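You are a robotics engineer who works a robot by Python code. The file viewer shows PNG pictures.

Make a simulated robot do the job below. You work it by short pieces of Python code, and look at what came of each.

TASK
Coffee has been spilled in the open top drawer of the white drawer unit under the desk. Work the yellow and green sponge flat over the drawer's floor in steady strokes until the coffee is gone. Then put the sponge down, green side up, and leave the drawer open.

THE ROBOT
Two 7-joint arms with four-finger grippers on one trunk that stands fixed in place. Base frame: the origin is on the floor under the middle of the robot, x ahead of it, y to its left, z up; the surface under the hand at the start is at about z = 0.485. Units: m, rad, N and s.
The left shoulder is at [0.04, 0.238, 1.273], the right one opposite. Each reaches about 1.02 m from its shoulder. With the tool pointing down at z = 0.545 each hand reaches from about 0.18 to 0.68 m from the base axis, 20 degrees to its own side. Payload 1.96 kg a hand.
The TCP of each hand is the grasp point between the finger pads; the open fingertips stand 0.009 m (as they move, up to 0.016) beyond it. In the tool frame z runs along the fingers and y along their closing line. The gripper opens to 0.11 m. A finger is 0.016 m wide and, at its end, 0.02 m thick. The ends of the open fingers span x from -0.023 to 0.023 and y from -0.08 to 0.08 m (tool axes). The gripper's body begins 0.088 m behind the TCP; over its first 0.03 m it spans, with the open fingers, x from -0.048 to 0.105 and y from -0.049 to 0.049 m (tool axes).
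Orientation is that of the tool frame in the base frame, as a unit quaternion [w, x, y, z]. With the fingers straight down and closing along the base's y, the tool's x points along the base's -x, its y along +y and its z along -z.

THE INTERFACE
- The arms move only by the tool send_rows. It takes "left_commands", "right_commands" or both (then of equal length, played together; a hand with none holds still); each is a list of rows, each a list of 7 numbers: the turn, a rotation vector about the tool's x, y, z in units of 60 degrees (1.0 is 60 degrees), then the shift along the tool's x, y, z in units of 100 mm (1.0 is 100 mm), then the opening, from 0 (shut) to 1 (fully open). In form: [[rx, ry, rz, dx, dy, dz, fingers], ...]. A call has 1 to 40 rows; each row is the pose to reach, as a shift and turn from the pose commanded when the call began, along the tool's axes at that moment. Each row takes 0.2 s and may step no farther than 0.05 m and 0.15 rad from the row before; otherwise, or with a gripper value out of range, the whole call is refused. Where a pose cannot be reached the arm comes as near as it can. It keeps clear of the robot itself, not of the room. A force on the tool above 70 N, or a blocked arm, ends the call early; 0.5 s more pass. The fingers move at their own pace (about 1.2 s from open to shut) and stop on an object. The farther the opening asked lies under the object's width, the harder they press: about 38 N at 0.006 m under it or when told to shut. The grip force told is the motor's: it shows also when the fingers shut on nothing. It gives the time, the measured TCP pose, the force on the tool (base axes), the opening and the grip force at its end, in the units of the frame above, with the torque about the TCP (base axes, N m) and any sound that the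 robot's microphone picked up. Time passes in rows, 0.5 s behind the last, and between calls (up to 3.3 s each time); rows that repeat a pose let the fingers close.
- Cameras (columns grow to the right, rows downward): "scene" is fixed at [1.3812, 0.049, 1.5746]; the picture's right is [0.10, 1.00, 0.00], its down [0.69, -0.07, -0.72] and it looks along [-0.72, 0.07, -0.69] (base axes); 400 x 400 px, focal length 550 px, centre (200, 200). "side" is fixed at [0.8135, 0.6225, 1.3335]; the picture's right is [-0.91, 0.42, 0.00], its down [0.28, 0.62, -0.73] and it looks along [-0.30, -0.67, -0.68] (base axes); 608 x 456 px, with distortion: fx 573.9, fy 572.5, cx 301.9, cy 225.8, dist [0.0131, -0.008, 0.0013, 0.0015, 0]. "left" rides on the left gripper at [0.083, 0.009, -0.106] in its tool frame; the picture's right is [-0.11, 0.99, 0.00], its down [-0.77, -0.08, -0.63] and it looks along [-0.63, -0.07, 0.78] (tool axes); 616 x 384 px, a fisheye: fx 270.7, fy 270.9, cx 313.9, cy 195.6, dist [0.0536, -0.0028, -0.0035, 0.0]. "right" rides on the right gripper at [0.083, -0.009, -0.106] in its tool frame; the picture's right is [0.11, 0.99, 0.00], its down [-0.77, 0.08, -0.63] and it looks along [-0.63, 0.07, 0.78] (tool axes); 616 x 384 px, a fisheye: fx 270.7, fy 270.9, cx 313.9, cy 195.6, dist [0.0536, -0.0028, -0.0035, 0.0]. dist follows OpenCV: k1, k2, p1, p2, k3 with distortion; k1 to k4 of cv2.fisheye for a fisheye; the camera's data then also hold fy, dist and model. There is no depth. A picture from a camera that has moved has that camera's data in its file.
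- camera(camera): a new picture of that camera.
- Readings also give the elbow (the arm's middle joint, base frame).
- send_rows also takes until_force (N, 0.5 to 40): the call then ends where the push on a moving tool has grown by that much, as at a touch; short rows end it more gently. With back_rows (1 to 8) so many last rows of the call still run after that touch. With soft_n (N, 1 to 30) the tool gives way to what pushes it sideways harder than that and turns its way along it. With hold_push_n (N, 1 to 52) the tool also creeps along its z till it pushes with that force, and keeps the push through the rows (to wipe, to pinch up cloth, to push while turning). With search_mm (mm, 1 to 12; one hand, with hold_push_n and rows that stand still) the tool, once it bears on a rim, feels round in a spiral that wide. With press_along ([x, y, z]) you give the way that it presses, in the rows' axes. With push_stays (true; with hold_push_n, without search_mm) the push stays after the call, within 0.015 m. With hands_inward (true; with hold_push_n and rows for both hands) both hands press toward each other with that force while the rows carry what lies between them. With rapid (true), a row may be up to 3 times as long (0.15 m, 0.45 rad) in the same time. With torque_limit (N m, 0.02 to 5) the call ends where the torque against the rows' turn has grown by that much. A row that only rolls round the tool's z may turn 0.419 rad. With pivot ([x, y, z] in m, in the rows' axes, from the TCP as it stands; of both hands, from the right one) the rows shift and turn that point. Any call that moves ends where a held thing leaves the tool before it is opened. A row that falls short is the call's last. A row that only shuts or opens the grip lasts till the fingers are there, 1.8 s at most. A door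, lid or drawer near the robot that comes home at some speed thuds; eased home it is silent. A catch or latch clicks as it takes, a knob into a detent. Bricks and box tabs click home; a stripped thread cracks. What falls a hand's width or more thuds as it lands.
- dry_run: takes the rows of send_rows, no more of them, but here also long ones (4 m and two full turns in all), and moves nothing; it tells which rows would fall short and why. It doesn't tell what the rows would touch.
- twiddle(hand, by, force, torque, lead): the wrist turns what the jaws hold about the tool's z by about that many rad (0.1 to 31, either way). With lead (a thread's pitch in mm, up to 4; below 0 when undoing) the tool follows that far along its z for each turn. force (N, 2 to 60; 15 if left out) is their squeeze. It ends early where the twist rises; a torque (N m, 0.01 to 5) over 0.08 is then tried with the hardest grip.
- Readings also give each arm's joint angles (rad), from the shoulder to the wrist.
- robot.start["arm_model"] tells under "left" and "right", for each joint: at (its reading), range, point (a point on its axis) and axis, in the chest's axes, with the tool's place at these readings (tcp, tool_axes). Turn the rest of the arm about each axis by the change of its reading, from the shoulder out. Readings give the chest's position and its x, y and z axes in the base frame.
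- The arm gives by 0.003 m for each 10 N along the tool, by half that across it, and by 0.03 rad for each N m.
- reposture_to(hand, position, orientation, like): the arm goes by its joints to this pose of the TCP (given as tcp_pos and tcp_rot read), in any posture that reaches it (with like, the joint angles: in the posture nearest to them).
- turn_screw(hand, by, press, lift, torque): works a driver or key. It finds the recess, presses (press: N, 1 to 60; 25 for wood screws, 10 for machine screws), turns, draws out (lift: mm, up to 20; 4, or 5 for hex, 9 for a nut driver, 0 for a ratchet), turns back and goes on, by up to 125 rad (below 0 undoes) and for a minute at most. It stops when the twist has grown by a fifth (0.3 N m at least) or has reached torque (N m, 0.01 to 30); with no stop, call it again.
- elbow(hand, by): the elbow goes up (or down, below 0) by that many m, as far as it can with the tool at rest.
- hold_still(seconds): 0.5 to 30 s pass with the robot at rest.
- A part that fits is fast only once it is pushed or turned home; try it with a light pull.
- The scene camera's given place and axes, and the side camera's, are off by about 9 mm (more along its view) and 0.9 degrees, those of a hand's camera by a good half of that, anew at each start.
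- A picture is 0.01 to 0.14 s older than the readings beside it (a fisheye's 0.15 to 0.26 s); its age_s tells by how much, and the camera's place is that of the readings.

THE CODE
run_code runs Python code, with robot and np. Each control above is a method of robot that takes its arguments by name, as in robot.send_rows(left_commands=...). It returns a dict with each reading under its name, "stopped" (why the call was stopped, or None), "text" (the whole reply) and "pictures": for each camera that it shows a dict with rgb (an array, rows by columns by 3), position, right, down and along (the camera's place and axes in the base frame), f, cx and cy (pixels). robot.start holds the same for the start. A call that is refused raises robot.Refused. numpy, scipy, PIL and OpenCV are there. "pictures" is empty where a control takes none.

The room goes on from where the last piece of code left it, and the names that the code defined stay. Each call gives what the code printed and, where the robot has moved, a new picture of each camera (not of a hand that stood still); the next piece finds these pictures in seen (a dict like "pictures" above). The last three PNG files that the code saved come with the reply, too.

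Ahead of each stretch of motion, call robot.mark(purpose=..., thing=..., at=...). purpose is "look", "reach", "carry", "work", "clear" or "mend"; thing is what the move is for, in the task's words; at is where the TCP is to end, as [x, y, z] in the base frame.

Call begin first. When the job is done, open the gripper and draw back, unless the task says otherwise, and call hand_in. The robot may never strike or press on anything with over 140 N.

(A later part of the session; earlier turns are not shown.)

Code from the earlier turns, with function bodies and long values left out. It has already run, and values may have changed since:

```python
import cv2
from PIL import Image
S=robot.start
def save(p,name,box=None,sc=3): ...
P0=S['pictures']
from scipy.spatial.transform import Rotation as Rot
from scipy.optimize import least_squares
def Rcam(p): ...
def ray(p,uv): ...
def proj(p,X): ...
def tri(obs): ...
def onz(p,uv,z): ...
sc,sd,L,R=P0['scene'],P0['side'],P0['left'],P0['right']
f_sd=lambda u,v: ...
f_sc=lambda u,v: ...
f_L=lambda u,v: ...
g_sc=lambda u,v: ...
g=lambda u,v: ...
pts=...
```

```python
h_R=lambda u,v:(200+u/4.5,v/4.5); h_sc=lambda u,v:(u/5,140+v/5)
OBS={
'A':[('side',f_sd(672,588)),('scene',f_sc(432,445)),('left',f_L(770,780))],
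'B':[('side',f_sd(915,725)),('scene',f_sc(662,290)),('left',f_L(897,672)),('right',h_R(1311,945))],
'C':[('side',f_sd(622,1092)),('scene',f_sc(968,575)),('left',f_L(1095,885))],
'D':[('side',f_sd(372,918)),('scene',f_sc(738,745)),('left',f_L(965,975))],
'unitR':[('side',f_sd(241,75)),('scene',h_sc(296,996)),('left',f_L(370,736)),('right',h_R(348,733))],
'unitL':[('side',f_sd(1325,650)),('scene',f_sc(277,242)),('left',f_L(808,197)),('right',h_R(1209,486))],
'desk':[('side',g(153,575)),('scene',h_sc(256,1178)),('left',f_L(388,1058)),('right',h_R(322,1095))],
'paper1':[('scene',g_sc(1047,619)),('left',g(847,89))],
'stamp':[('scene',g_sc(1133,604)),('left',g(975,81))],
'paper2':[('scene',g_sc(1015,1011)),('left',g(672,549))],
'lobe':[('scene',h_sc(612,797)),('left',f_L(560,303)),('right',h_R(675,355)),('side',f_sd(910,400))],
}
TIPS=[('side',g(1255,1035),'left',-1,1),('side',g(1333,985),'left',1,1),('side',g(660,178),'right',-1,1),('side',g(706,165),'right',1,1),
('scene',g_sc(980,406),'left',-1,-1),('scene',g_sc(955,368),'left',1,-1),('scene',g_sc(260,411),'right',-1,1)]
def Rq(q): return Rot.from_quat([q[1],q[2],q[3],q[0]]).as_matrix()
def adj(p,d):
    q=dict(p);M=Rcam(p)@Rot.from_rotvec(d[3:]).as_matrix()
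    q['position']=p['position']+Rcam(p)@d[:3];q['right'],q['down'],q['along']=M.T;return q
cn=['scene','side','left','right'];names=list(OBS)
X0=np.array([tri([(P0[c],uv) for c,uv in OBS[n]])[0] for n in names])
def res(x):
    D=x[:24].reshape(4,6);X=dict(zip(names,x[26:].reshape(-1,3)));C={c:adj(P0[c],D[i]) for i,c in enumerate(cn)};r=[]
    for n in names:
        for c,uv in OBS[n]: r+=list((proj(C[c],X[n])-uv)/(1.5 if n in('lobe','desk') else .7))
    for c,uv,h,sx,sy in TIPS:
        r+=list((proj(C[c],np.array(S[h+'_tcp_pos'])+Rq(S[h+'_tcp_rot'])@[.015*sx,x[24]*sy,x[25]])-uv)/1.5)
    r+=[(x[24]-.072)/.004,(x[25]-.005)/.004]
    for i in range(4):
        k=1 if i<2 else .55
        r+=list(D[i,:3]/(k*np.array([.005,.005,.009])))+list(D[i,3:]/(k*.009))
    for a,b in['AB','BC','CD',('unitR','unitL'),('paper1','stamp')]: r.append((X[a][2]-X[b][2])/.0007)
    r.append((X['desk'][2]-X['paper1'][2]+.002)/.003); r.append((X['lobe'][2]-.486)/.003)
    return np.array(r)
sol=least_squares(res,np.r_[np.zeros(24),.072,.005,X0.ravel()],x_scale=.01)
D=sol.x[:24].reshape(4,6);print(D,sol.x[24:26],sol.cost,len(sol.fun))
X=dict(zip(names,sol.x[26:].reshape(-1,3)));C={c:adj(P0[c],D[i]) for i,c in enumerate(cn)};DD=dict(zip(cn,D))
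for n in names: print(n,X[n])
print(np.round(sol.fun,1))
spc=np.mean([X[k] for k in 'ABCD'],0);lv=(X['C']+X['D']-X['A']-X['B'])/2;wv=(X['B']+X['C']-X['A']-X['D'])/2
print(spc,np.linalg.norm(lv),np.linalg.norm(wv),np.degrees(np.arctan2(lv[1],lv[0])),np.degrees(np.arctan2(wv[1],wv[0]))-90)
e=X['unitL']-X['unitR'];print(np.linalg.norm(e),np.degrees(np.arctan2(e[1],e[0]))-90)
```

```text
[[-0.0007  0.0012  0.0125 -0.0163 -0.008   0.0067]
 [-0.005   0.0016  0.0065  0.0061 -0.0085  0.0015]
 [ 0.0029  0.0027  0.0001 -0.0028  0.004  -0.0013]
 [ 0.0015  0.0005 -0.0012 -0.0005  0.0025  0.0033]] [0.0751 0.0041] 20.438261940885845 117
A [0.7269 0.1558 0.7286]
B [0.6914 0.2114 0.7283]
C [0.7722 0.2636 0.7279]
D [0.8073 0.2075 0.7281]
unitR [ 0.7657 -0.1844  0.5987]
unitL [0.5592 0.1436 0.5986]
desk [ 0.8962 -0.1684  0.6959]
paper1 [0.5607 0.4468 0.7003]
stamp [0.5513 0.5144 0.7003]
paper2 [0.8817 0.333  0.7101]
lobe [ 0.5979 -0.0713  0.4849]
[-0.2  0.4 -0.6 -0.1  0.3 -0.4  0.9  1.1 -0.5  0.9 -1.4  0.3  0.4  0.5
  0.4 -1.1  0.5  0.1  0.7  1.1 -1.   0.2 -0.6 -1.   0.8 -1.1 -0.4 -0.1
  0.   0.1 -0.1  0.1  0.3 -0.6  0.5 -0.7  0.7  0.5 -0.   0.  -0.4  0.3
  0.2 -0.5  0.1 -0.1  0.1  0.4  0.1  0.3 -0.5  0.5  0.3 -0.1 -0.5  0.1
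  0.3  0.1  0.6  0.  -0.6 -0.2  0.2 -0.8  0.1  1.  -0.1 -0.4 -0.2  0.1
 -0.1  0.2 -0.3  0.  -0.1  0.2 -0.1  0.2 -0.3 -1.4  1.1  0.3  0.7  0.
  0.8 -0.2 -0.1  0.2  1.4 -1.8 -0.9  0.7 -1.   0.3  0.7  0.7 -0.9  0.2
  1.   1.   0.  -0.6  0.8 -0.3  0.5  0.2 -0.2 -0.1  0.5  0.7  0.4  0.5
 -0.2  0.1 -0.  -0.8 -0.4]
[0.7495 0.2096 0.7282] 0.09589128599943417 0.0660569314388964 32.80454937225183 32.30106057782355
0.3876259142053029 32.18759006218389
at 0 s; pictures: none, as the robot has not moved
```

```python
th=np.radians(32.2);U=np.array([np.cos(th),np.sin(th),0]);V=np.array([-np.sin(th),np.cos(th),0]);O=(X['unitL']+X['unitR'])/2;O[2]=0
uvz=lambda P:np.array([(P-O)@U,(P-O)@V,P[2]]); W=lambda u,v,z:O+u*U+v*V+np.array([0,0,z])
print('O',O,'desk',uvz(X['desk']),'sponge',uvz(spc))
def stainmask(p):
    a=np.asarray(p['rgb']).astype(float)
    return ((a[...,0]>1.55*a[...,1])&(a[...,0]>40)&(a[...,0]>1.6*a[...,2])).astype(np.uint8)
m=stainmask(R);m[150:]=0
cs,_=cv2.findContours(m,cv2.RETR_EXTERNAL,cv2.CHAIN_APPROX_NONE);c=max(cs,key=len)[:,0]+.5
ST=np.array([uvz(onz(C['right'],q,.485)) for q in c]);print('stain',ST.min(0),ST.max(0),ST.mean(0),W(*ST.mean(0)))
print('floor corners',uvz(onz(C['scene'],h_sc(612,280),.485)),uvz(onz(C['side'],g(701,468),.485)))
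print('floor edges',uvz(onz(C['right'],h_R(440,675),.485)),uvz(onz(C['right'],h_R(1075,490),.485)))
for z in(.55,.56,.57): print('walltop',z,uvz(onz(C['scene'],h_sc(603,182),z)),uvz(onz(C['side'],g(697,403),z)))
print('sponge bottom',uvz(onz(C['side'],f_sd(635,1140),.70)),uvz(onz(C['side'],f_sd(617,1068),.728)))
# top view
def topview(p,z,ur=(-.42,.12),vr=(-.25,.25),s=2000):
    us=np.arange(ur[1],ur[0],-1/s);vs=np.arange(vr[1],vr[0],-1/s);uu,vv=np.meshgrid(us,vs,indexing='ij')
    Pw=O+uu[...,None]*U+vv[...,None]*V+np.array([0,0,z]);c=(Pw-p['position'])@Rcam(p);m=p.get('model')
    if m=='fisheye':
        r=np.hypot(c[...,0],c[...,1]);t=np.arctan2(r,c[...,2]);k=p['dist'];td=t*(1+k[0]*t**2+k[1]*t**4+k[2]*t**6);x=td*c[...,0]/r;y=td*c[...,1]/r
    else: x=c[...,0]/c[...,2];y=c[...,1]/c[...,2]
    im=cv2.remap(np.asarray(p['rgb']).astype(np.uint8),(p['cx']+p['f']*x-.5).astype(np.float32),(p['cy']+p.get('fy',p['f'])*y-.5).astype(np.float32),cv2.INTER_CUBIC)
    return im
Image.fromarray(topview(C['right'],.485)).save('a.png')
```

```text
O [ 0.6625 -0.0204  0.    ] desk [ 0.1189 -0.2498  0.6959] sponge [0.1961 0.1482 0.7282]
stain [-0.1035 -0.0302  0.485 ] [-0.0241  0.032   0.485 ] [-0.0617 -0.0009  0.485 ] [ 0.6107 -0.054   0.485 ]
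floor corners [-0.3773  0.175   0.485 ] [-0.3763 -0.1717  0.485 ]
floor edges [ 0.0453 -0.1739  0.485 ] [0.0439 0.1738 0.485 ]
walltop 0.55 [-0.3849  0.1824  0.55  ] [-0.3869 -0.1811  0.55  ]
walltop 0.56 [-0.3749  0.1774  0.56  ] [-0.3759 -0.1728  0.56  ]
walltop 0.57 [-0.3648  0.1725  0.57  ] [-0.3649 -0.1646  0.57  ]
sponge bottom [0.2412 0.1782 0.7   ] [0.2419 0.1781 0.728 ]
at 0 s; pictures: a.png
```

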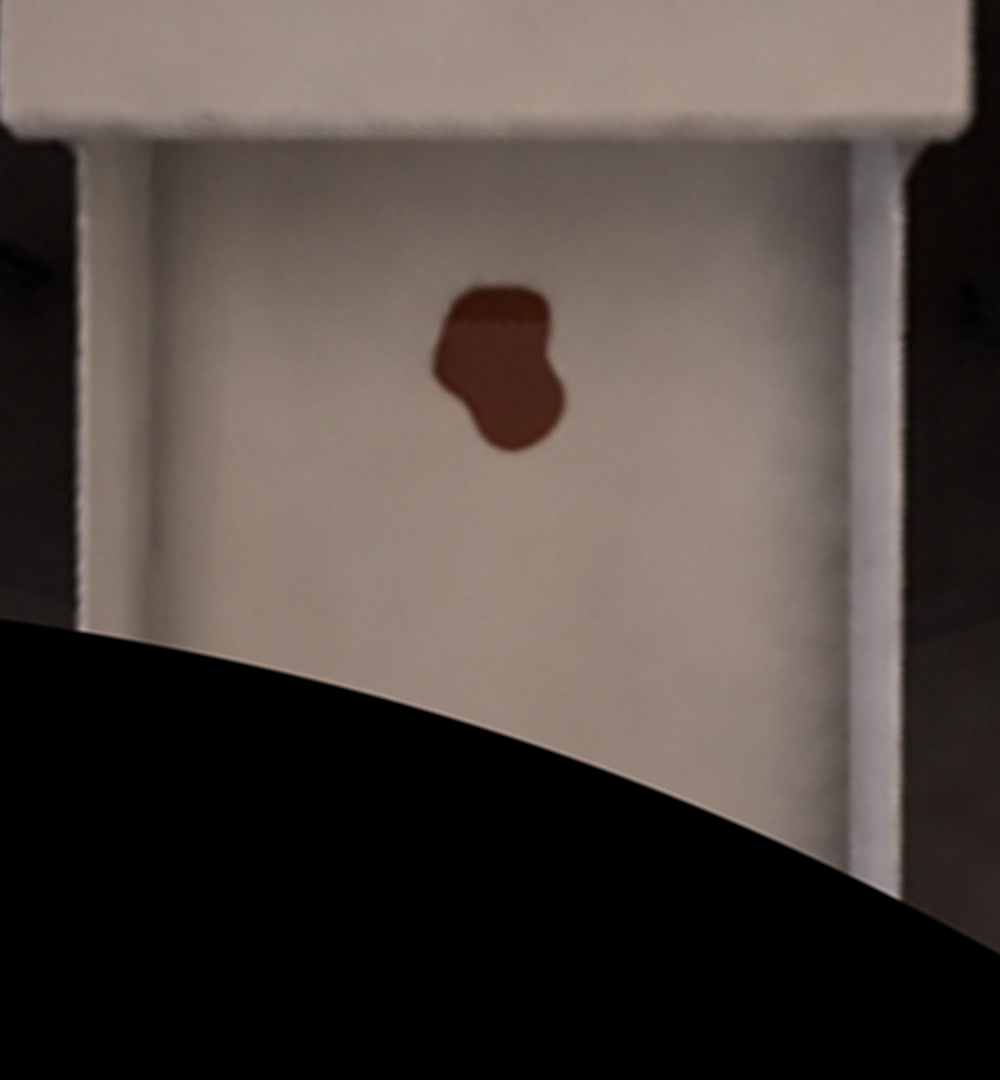

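```python
def Rt(yaw,tilt):
    # yaw: heading of the hand (deg), tilt: fingers lean forward (deg)
    R0=np.array([[-1,0,0],[0,1,0],[0,0,-1.]]).T
    return Rot.from_euler('z',yaw,degrees=True).as_matrix()@Rot.from_euler('y',-tilt,degrees=True).as_matrix()@R0
print(Rt(0,20))
cur={h:(np.array(S[h+'_tcp_pos']),Rq(S[h+'_tcp_rot'])) for h in('left','right')}
def row(h,p,Rm,gp):
    p0,R0=cur[h]
    return [float(x) for x in np.r_[Rot.from_matrix(R0.T@Rm).as_rotvec()/(np.pi/3),R0.T@(np.array(p)-p0)/.1,gp]]
def dry(h,poses): return robot.dry_run(**{h+'_commands':[row(h,p,Rm,1) for p,Rm in poses]})
for t in(0,15,20,25,30):
    print('L stain',t,dry('left',[(W(-.1,.1,.7),Rt(-20,t)),(W(-.06,0,.51),Rt(-27,t))])['text'])
for t in(0,20,30,35,40):
    print('R sponge',t,dry('right',[(spc+[0,0,-.005]-.01*U,Rt(32.4,t))])['text'])
for t in(0,10,15):
    print('R stain',t,dry('right',[(W(-.06,0,.505),Rt(32,t))])['text'])
```

```text
[[-0.9397  0.      0.342 ]
 [ 0.      1.      0.    ]
 [-0.342   0.     -0.9397]]
L stain 0 left hand would fall short: row 2 (row 2: the arm is stretched; short by 0.046 m and 0.017 rad; no clear posture reaches the last pose from here)
L stain 15 left hand would fall short: row 2 (row 2: the arm is stretched; short by 0.005 m and 0.0 rad; no clear posture reaches the last pose from here)
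L stain 20 every row is in reach
L stain 25 every row is in reach
L stain 30 every row is in reach
R sponge 0 right hand would fall short: row 1 (row 1: joint 2 at its end (1 is at the shoulder); short by 0.118 m and 0.105 rad; no clear posture reaches the last pose from here)
R sponge 20 right hand would fall short: row 1 (row 1: the arm is stretched; short by 0.048 m and 0.052 rad; no clear posture reaches the last pose from here)
R sponge 30 right hand would fall short: row 1 (row 1: the arm would meet the robot's body; short by 0.015 m and 0.017 rad; no clear posture reaches the last pose from here)
R sponge 35 every row is in reach
R sponge 40 every row is in reach
R stain 0 right hand would fall short: row 1 (row 1: the arm is stretched; short by 0.025 m and 0.017 rad; no clear posture reaches the last pose from here)
R stain 10 every row is in reach
R stain 15 every row is in reach
at 0 s; pictures: scene, side
```

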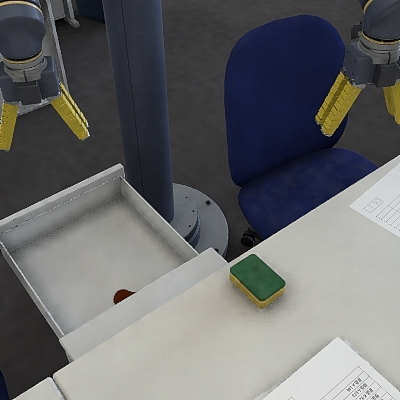

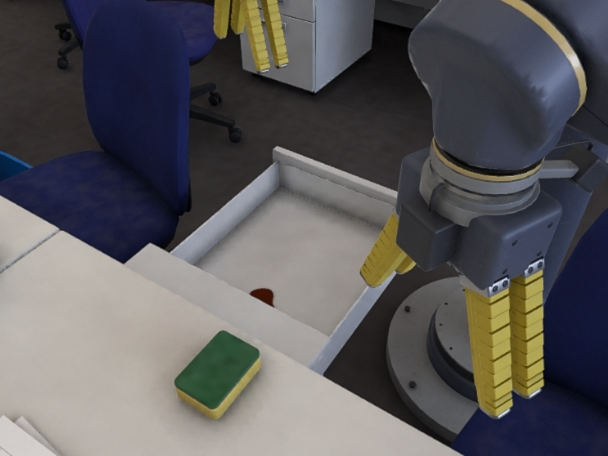

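```python
import time
t0=time.time()
def ok(h,poses): return 'every row' in dry(h,poses)['text']
for t in(22,25,30):
  for yaw in(-27,-10):
    out=[]
    for u in(-.06,-.12):
        lo,hi=-.09,.05
        for i in range(5):
            m_=(lo+hi)/2
            if ok('left',[(W(-.1,.1,.7),Rt(yaw,t)),(W(u,m_,.51),Rt(yaw,t))]): hi=m_
            else: lo=m_
        out.append(round(hi,3))
    print(t,yaw,out,time.time()-t0)
print(dry('left',[(spc+[0,0,.08],Rt(32.4,25)),(spc+[0,0,-.005],Rt(32.4,25)),(spc+[0,0,.05],Rt(32.4,25)),(W(-.05,.1,.76),Rt(-10,25)),(W(-.13,.07,.6),Rt(-20,25)),(W(-.13,.0,.51),Rt(-20,25)),(W(-.06,.0,.51),Rt(-20,25))])['text'])
```

```text
22 -27 [-0.016, -0.037] 4.547537088394165
22 -10 [-0.011, -0.029] 9.50000548362732
25 -27 [-0.02, -0.046] 13.514730453491211
25 -10 [-0.016, -0.033] 17.55227780342102
30 -27 [-0.033, -0.051] 19.93352174758911
30 -10 [-0.02, -0.037] 24.42707872390747
every row is in reach
at 0 s; pictures: scene, side
```

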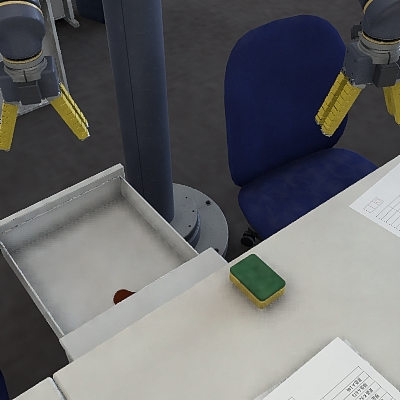

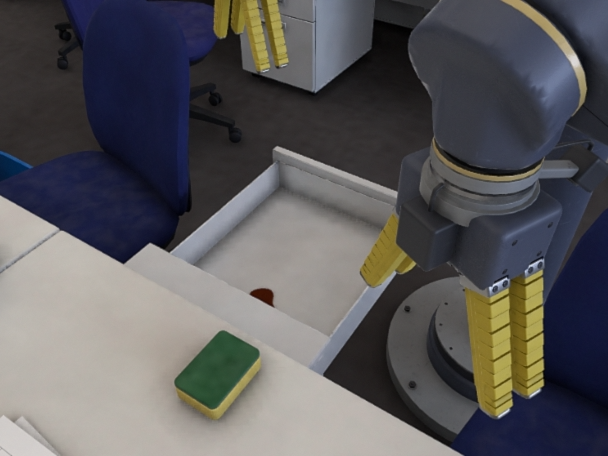

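```python
from scipy.interpolate import PchipInterpolator
from scipy.spatial.transform import Slerp
TILT=25
def yt(Rm):
    y=Rm[:,1];yaw=np.degrees(np.arctan2(-y[0],y[1]));return yaw,np.degrees(np.arcsin(-Rm[2,0]))
grip={'left':1.0}
def path(h,wps,step=.03,rstep=.11,nmin=3):
    # wps: (pos,yaw,tilt,grip); smooth curve, eased at both ends
    p0,R0=cur[h];A=np.array([np.r_[p0,yt(R0),grip[h]]]+[np.r_[w[0],w[1:]] for w in wps])
    cost=lambda A:np.maximum(np.maximum(np.linalg.norm(np.diff(A[:,:3],axis=0),axis=1)/step,np.radians(np.linalg.norm(np.diff(A[:,3:5],axis=0),axis=1))/rstep),1e-6)
    s=np.r_[0,np.cumsum(cost(A))];B=PchipInterpolator(s,A)(np.linspace(0,s[-1],400));s=np.r_[0,np.cumsum(cost(B))]
    n=max(nmin,int(np.ceil(s[-1]))+3);i=np.arange(n)+.5;v=np.minimum(1,np.minimum(i,n-i)/3);q=np.cumsum(v)/v.sum()*s[-1]
    Q=np.array([np.interp(q,s,B[:,k]) for k in range(6)]).T
    return [(a[:3],Rt(a[3],a[4]),a[5]) for a in Q]
def show(r,h='left'):
    print('stopped',r['stopped'],'t',r['t'],'pos',r[h+'_tcp_pos'],'uvz',uvz(np.array(r[h+'_tcp_pos'])),'yaw/tilt',np.round(yt(Rq(r[h+'_tcp_rot'])),1),'F',r[h+'_ft_force'],'T',r[h+'_ft_torque'],'w',r[h+'_grip_width'],r[h+'_finger_force'],'q',r[h+'_joint angles'],'elbow',r[h+'_elbow'])
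def play(h,ps,**kw):
    r=robot.send_rows(**{h+'_commands':[row(h,*p) for p in ps]},**kw)
    if r['stopped'] or 'hold_push_n' in kw: cur[h]=(np.array(r[h+'_tcp_pos']),Rq(r[h+'_tcp_rot']))
    else: cur[h]=(ps[-1][0],ps[-1][1])
    grip[h]=ps[-1][2];show(r,h);return r
def chk(h,ps): return robot.dry_run(**{h+'_commands':[row(h,*p) for p in ps]})['text']
G=np.array([spc[0],spc[1],.729])-.002*U
pre=G+np.array([0,0,.055])-.015*U
ps=path('left',[(pre+[-.025,.02,.06],29,22,.85),(pre,32.4,TILT,.84)],step=.04)
t=chk('left',ps);print(len(ps),t)
if 'every row' in t:
    robot.mark(purpose='reach',thing='yellow and green sponge',at=[float(x) for x in G])
    r1=play('left',ps)
```

```text
12 every row is in reach
stopped None t 2.8 pos [0.7353, 0.1998, 0.7818] uvz [0.179  0.1475 0.7818] yaw/tilt [32.1 24.8] F [-1.0, 0.3, -0.6] T [0.0, 0.03, -0.03] w 0.0923 1.2 q [0.944, 0.365, -1.182, 1.225, 1.065, -1.681, 1.892] elbow [0.3919, 0.365, 1.0362]
at 3 s; pictures: scene, left, side
```

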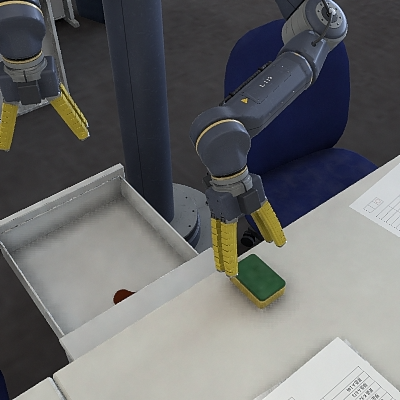

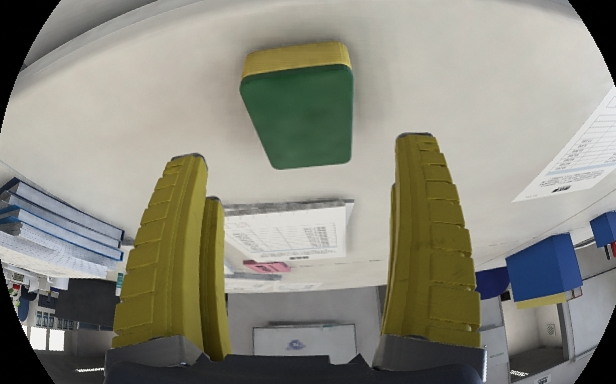

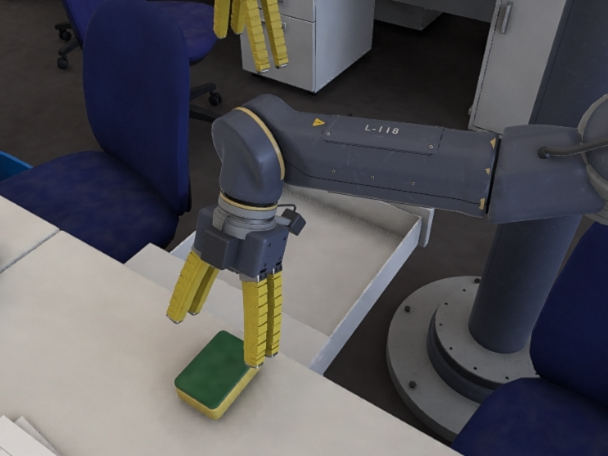

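```python
from PIL import ImageDraw
P1=dict(seen)
def overlay(p,pts,name,box,scl,lines=()):
    im=Image.fromarray(np.asarray(p['rgb']).astype(np.uint8)).crop(box);im=im.resize((int(im.width*scl),int(im.height*scl)),Image.BICUBIC);d=ImageDraw.Draw(im)
    f=lambda P:tuple((proj(p,P)-box[:2])*scl)
    for P in pts:
        x,y=f(P);d.ellipse((x-3,y-3,x+3,y+3),fill=(255,0,0))
    for a,b in lines: d.line([f(a+(b-a)*s) for s in np.linspace(0,1,12)],fill=(255,0,255))
    im.save(name)
top=[X[k] for k in 'ABCD'];bot=[np.r_[p[:2],.70] for p in top]
ln=[(top[i],top[(i+1)%4]) for i in range(4)]+[(bot[i],bot[(i+1)%4]) for i in range(4)]
pt=np.array(r1['left_tcp_pos']);Rm=Rq(r1['left_tcp_rot'])
tips=[pt+Rm@[.015*a,.056*b,.012] for a in(1,-1) for b in(1,-1)]
overlay(adj(P1['left'],DD['left']),tips,'a.png',(150,20,460,230),4.5,ln)
overlay(adj(P1['side'],DD['side']),tips,'b.png',(140,190,340,430),5,ln)
overlay(adj(P1['scene'],DD['scene']),tips,'c.png',(180,160,320,320),7,ln)
```

```text
at 3 s; pictures: a.png, b.png, c.png
```

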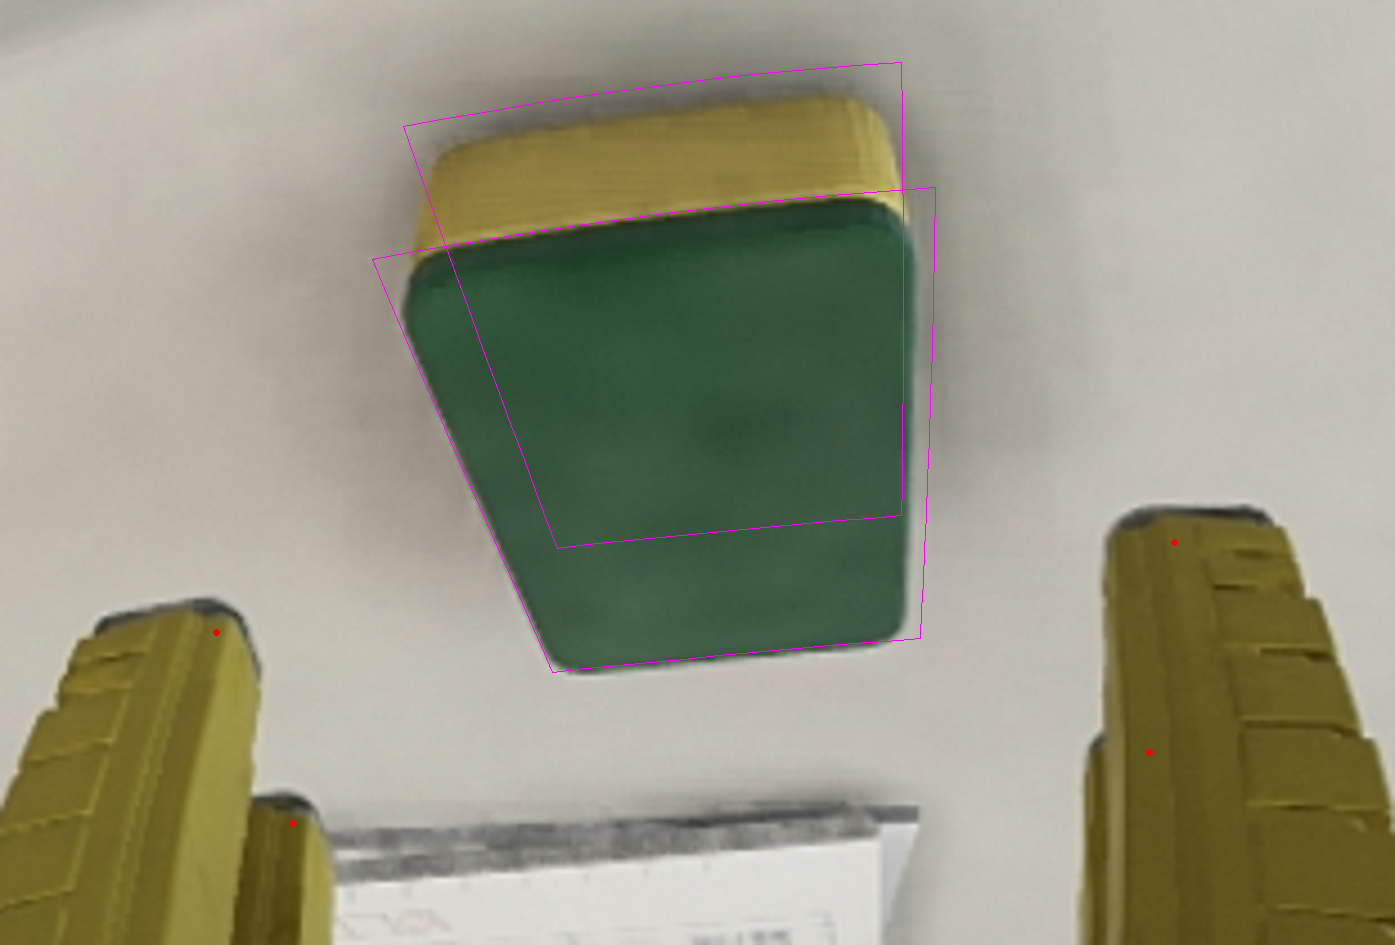

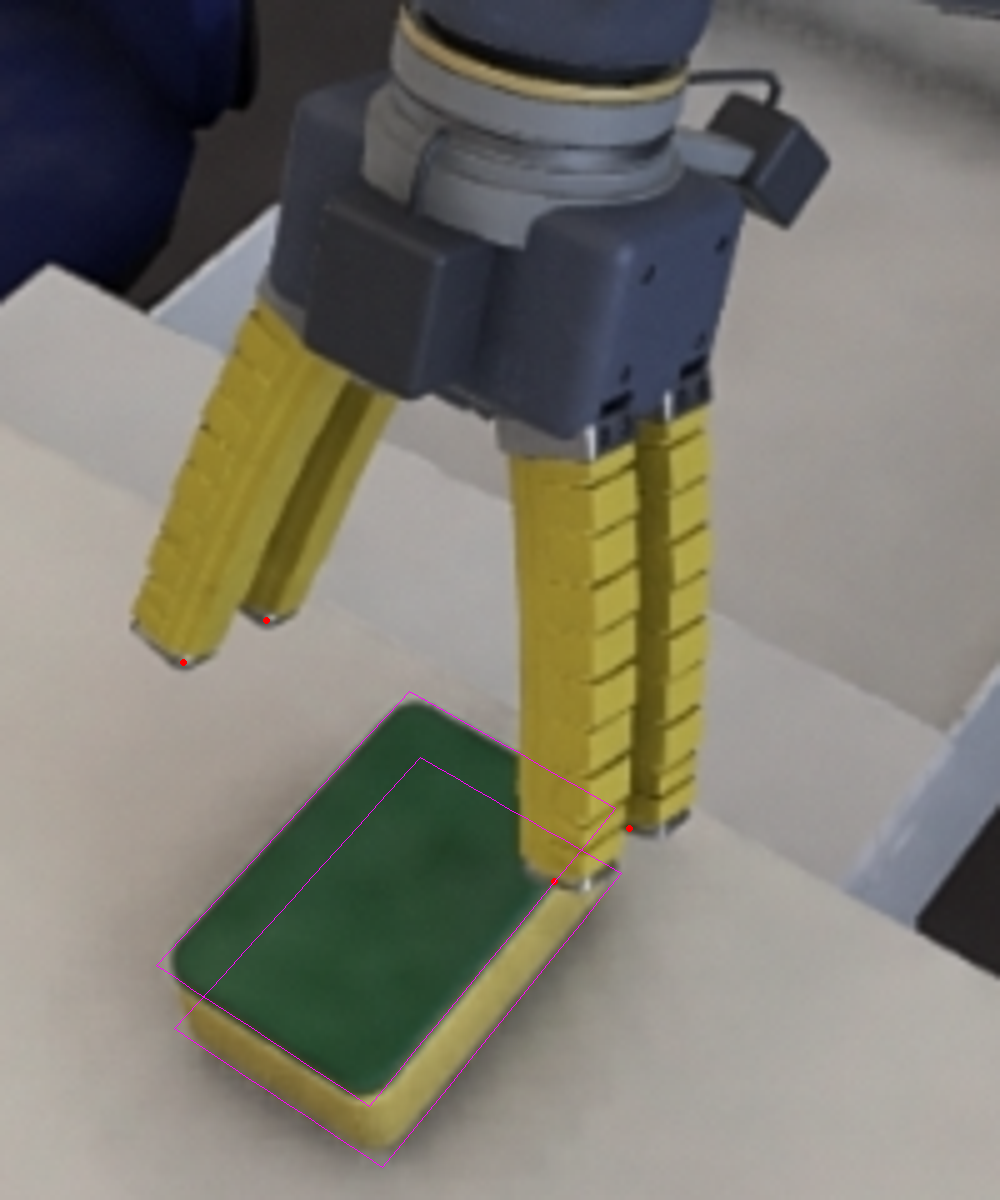

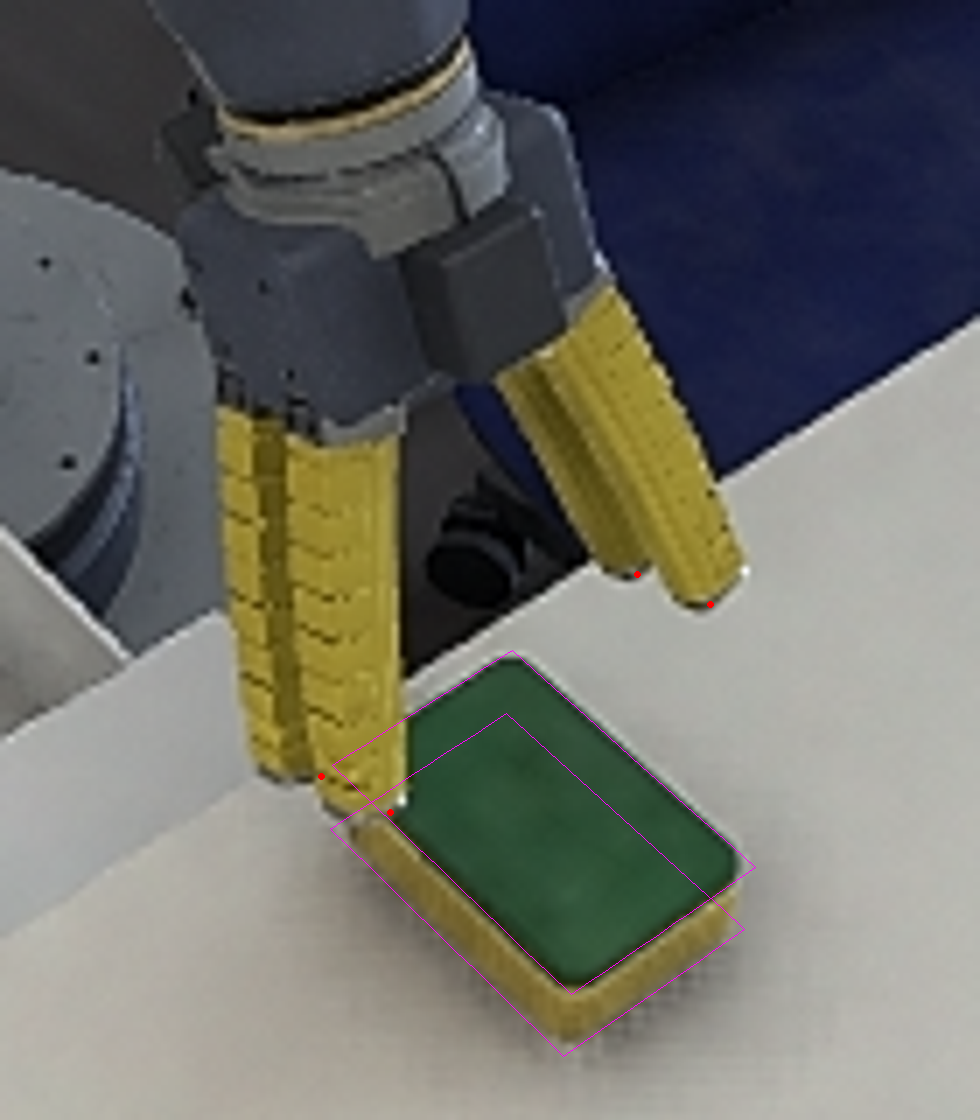

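```python
G2=G+np.array([0,0,.001])-.0005*V+.001*U
ps=path('left',[(G2,32.4,TILT,.76)],step=.016)
ps+= [(G2,Rt(32.4,TILT),.48)]*3
r2=play('left',ps)
```

```text
stopped None t 5.9 pos [0.7496, 0.21, 0.7287] uvz [0.1965 0.1485 0.7287] yaw/tilt [32.6 24.8] F [-0.5, -0.7, 0.0] T [0.0, 0.0, 0.03] w 0.0544 5.7 q [0.918, 0.309, -1.196, 1.037, 0.967, -1.494, 1.78] elbow [0.3897, 0.3388, 1.02]
at 6 s; pictures: scene, left, side
```

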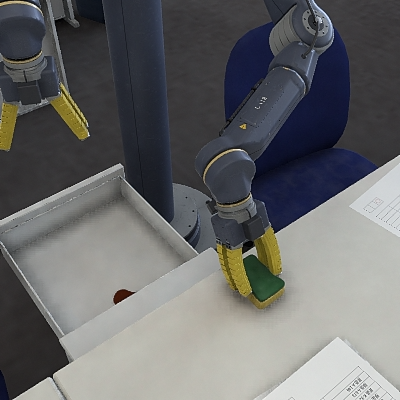

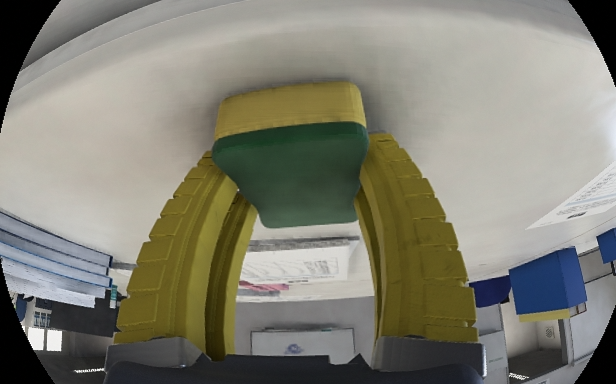

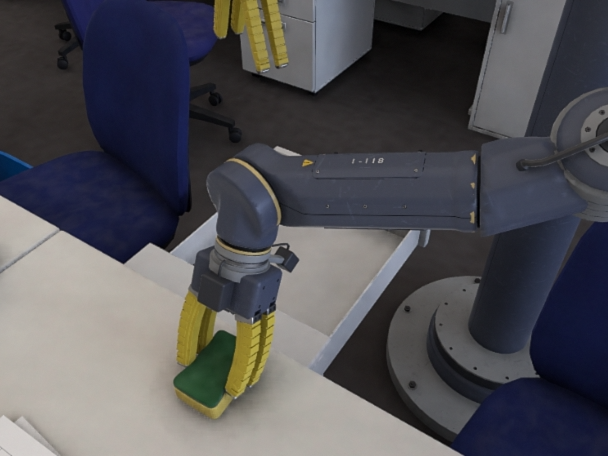

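```python
P2=dict(seen)
save(P2['left'],'a.png',(150,50,460,270),4.5)
save(P2['side'],'b.png',(150,280,300,430),7)
save(P2['scene'],'c.png',(200,220,300,320),10)
```

```text
at 6 s; pictures: a.png, b.png, c.png
```

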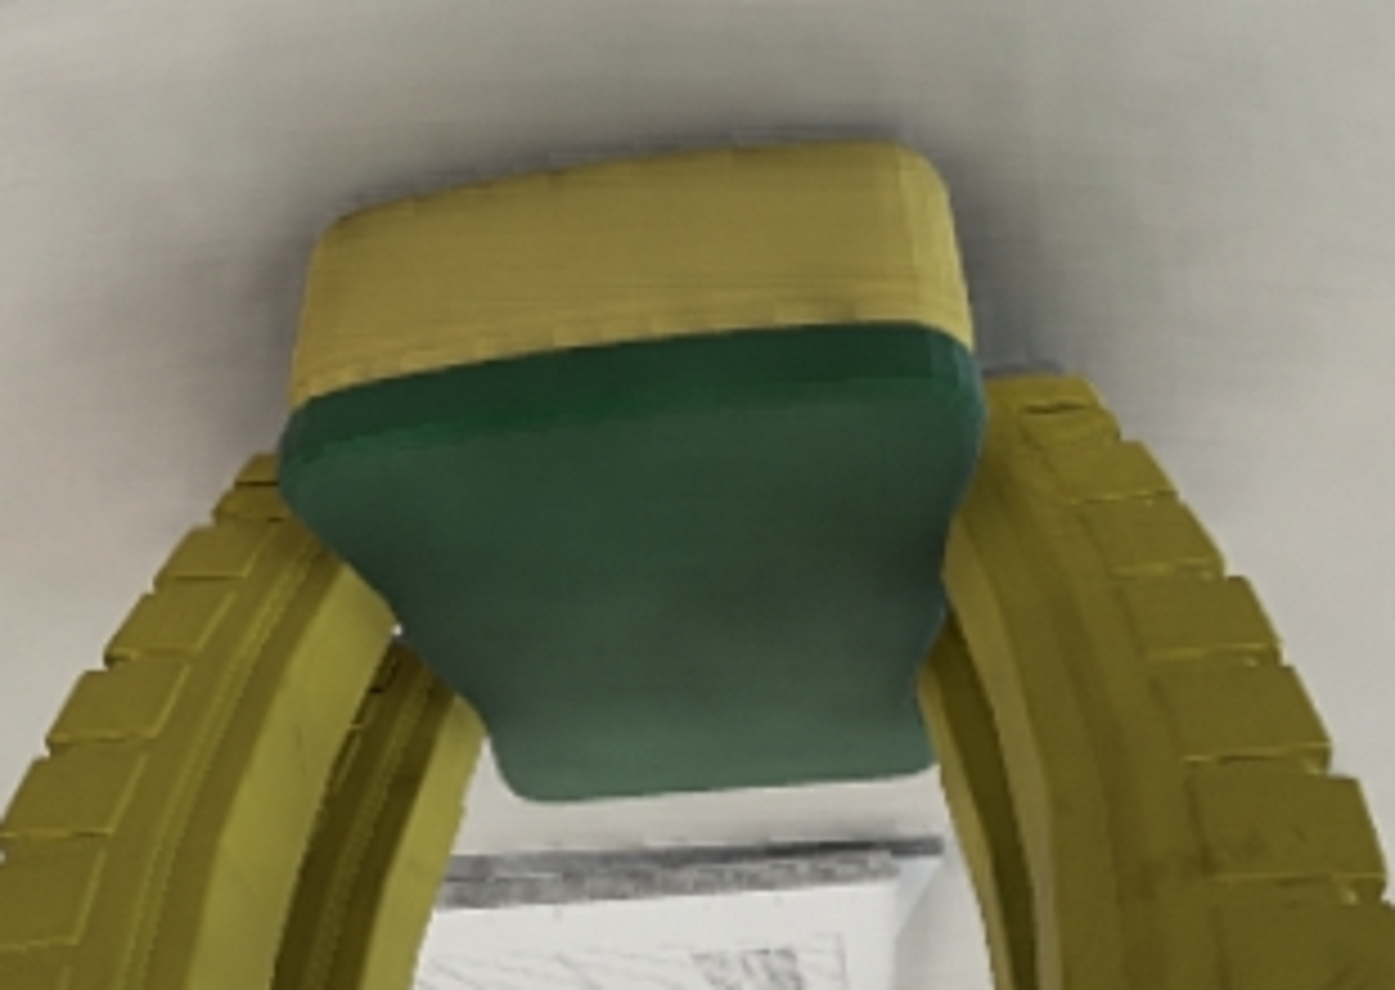

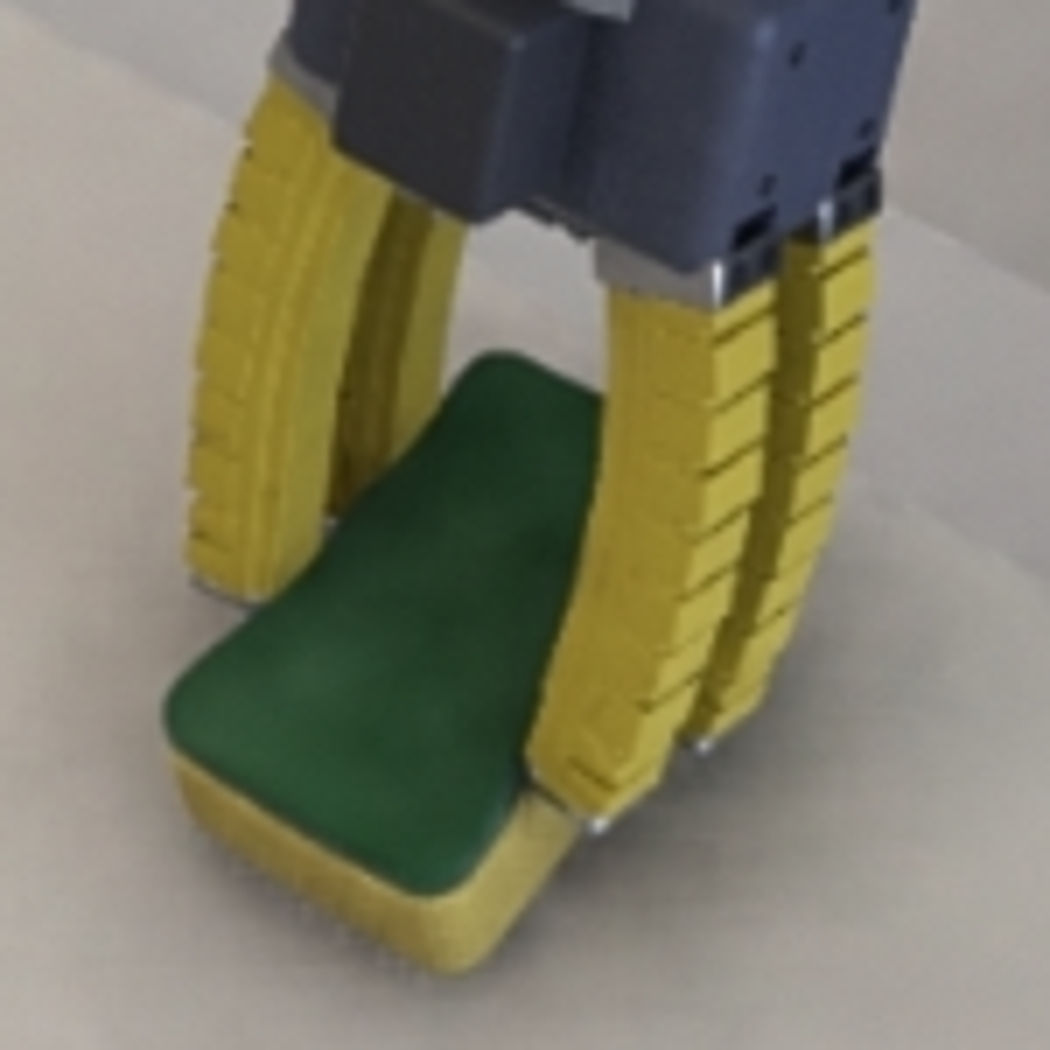

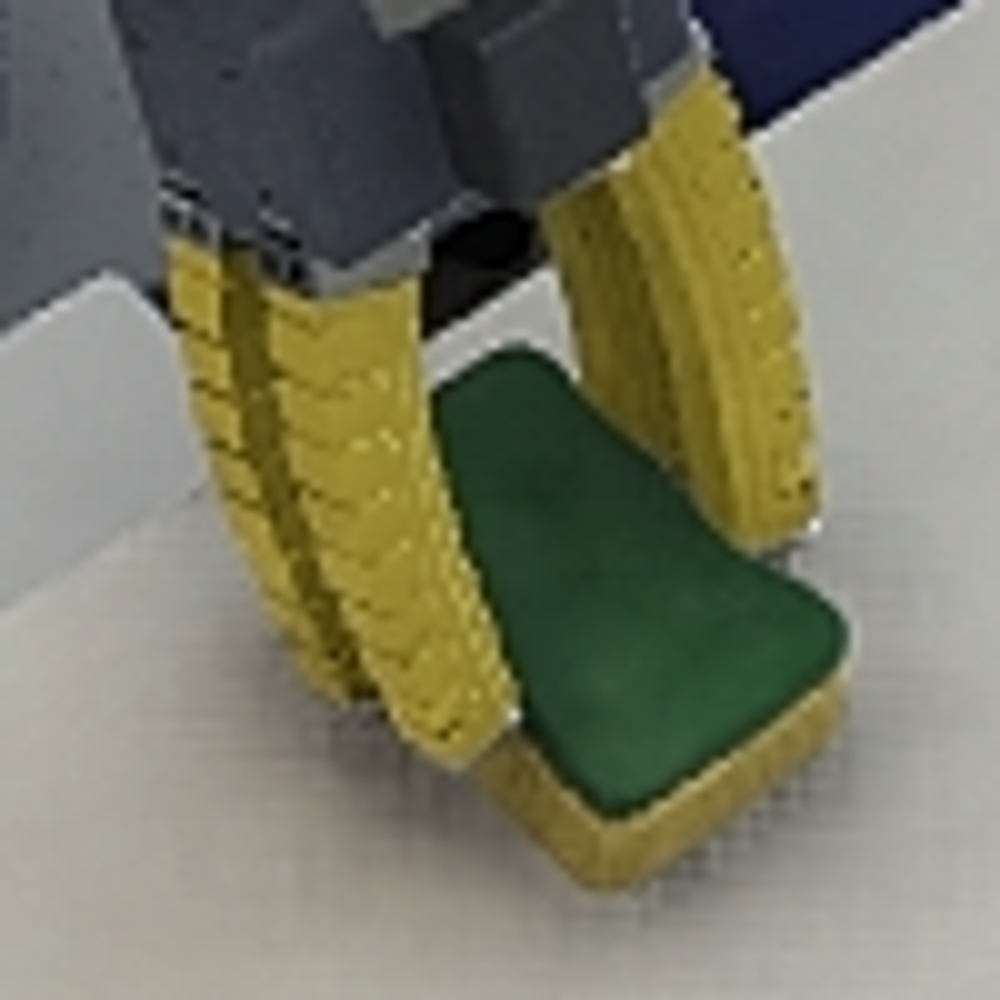

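```python
import itertools
def boxpts(xr,yr,zr,n=5): return np.array(list(itertools.product(np.linspace(*xr,n),np.linspace(*yr,n),np.linspace(*zr,2*n))))
HP={'fing':boxpts((-.023,.023),(-.06,.06),(-.088,.012)),'body':np.r_[boxpts((-.03,.03),(-.05,.05),(-.14,-.088)),boxpts((-.048,0),(-.022,.022),(-.135,-.088))],
'cam':boxpts((.07,.105),(-.01,.028),(-.135,-.092)),'wrist':boxpts((-.05,.05),(-.05,.05),(-.28,-.14)),
'sponge':boxpts((-.047,.047),(-.032,.032),(-.029,.002))@Rt(0,TILT)}
BX={'desk':((.105,1),(-1,1),(.62,.70)),'unit':((0,.6),(-.195,.195),(.575,.60)),'wL':((-.39,.1),(.174,.182),(.48,.56)),'wR':((-.39,.1),(-.182,-.174),(.48,.56)),'front':((-.41,-.376),(-.2,.2),(.46,.6))}
def clear(ps):
    out={}
    for p,Rm,_ in ps:
        for hn,Q in HP.items():
            Pw=p+Q@Rm.T-O;q=np.c_[Pw@U,Pw@V,Pw[:,2]]
            for bn,b in BX.items():
                b=np.array(b);d=np.linalg.norm(np.maximum(0,np.maximum(b[:,0]-q,q-b[:,1])),axis=1).min()
                out[hn,bn]=min(out.get((hn,bn),9),d)
    return {k:round(float(v),3) for k,v in out.items() if v<.04}
GP=.40
pc=cur['left'][0]
grip['left']=GP
carry=[(pc,Rt(32.4,TILT),GP)]+path('left',[(pc+[0,0,.035]-.008*U,32.4,TILT,GP),(W(.12,.14,.785),31,TILT,GP),(W(0,.11,.76),25,TILT,GP),(W(-.08,.08,.66),17,TILT,GP),(W(-.085,.08,.58),15,TILT,GP),(W(-.08,.08,.528),15,TILT,GP)],step=.035)
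print(len(carry),chk('left',carry),clear(carry[4:]))
for u,v,y in[(-.08,.08,15),(-.05,.085,15),(-.05,.04,0),(-.05,0.003,-15),(-.08,-.005,-15),(-.05,.07,0),(-.05,.06,-10)]:
    p=W(u,v,.511);Rm=Rt(y,TILT);print(u,v,y,clear([(p,Rm,0)]),np.linalg.norm(p-.2278*Rm[:,2]-[.0389,.2384,1.2747]),chk('left',carry+[(p,Rm,GP)]))
```

```text
19 every row is in reach {('fing', 'wL'): 0.025, ('cam', 'wL'): 0.028, ('sponge', 'unit'): 0.03}
-0.08 0.08 15 {('fing', 'wL'): 0.022, ('body', 'wL'): 0.033, ('cam', 'wL'): 0.026} 0.7443314349468759 every row is in reach
-0.05 0.085 15 {('fing', 'unit'): 0.033, ('fing', 'wL'): 0.017, ('body', 'unit'): 0.039, ('body', 'wL'): 0.029, ('cam', 'wL'): 0.021} 0.7507285993588184 every row is in reach
-0.05 0.04 0 {('fing', 'unit'): 0.02, ('body', 'unit'): 0.032, ('cam', 'wL'): 0.035} 0.7673392513564894 every row is in reach
-0.05 0.003 -15 {('fing', 'unit'): 0.009, ('body', 'unit'): 0.02} 0.7835314556514289 every row is in reach
-0.08 -0.005 -15 {('fing', 'unit'): 0.037} 0.7785031788309045 every row is in reach
-0.05 0.07 0 {('fing', 'unit'): 0.02, ('fing', 'wL'): 0.027, ('body', 'unit'): 0.032, ('body', 'wL'): 0.033, ('cam', 'wL'): 0.006} 0.7497406597752126 every row is in reach
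-0.05 0.06 -10 {('fing', 'unit'): 0.012, ('fing', 'wL'): 0.035, ('body', 'unit'): 0.024, ('body', 'wL'): 0.038, ('cam', 'wL'): 0.001} 0.7513795270952937 every row is in reach
at 6 s; pictures: scene, side
```

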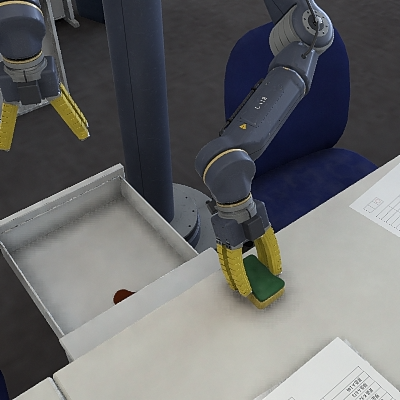

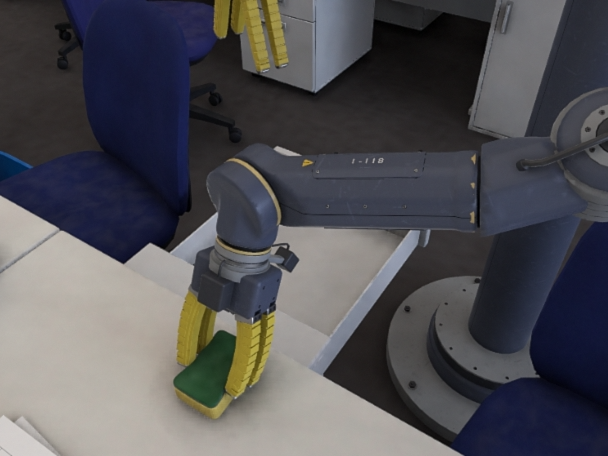

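```python
robot.mark(purpose='carry',thing='yellow and green sponge',at=[float(x) for x in W(-.08,.08,.513)])
r3=play('left',carry)
def look(tag=''):
    out={}
    for c in('left','right','side','scene'): out[c]=robot.camera(camera=c)['pictures'][c]
    return out
P3=look()
save(P3['left'],'a.png',(150,50,460,270),4.5)
save(P3['right'],'b.png',(240,0,500,180),5)
```

```text
stopped None t 10.6 pos [0.5496, 0.0064, 0.528] uvz [-0.0812  0.0828  0.528 ] yaw/tilt [15.1 24.9] F [-0.2, 1.2, 0.0] T [-0.01, 0.0, 0.02] w 0.0452 8.2 q [0.649, 0.059, -1.555, 0.969, 0.599, -1.222, 1.969] elbow [0.3096, 0.2309, 0.9198]
at 11 s; pictures: scene, left, side, a.png, b.png
```

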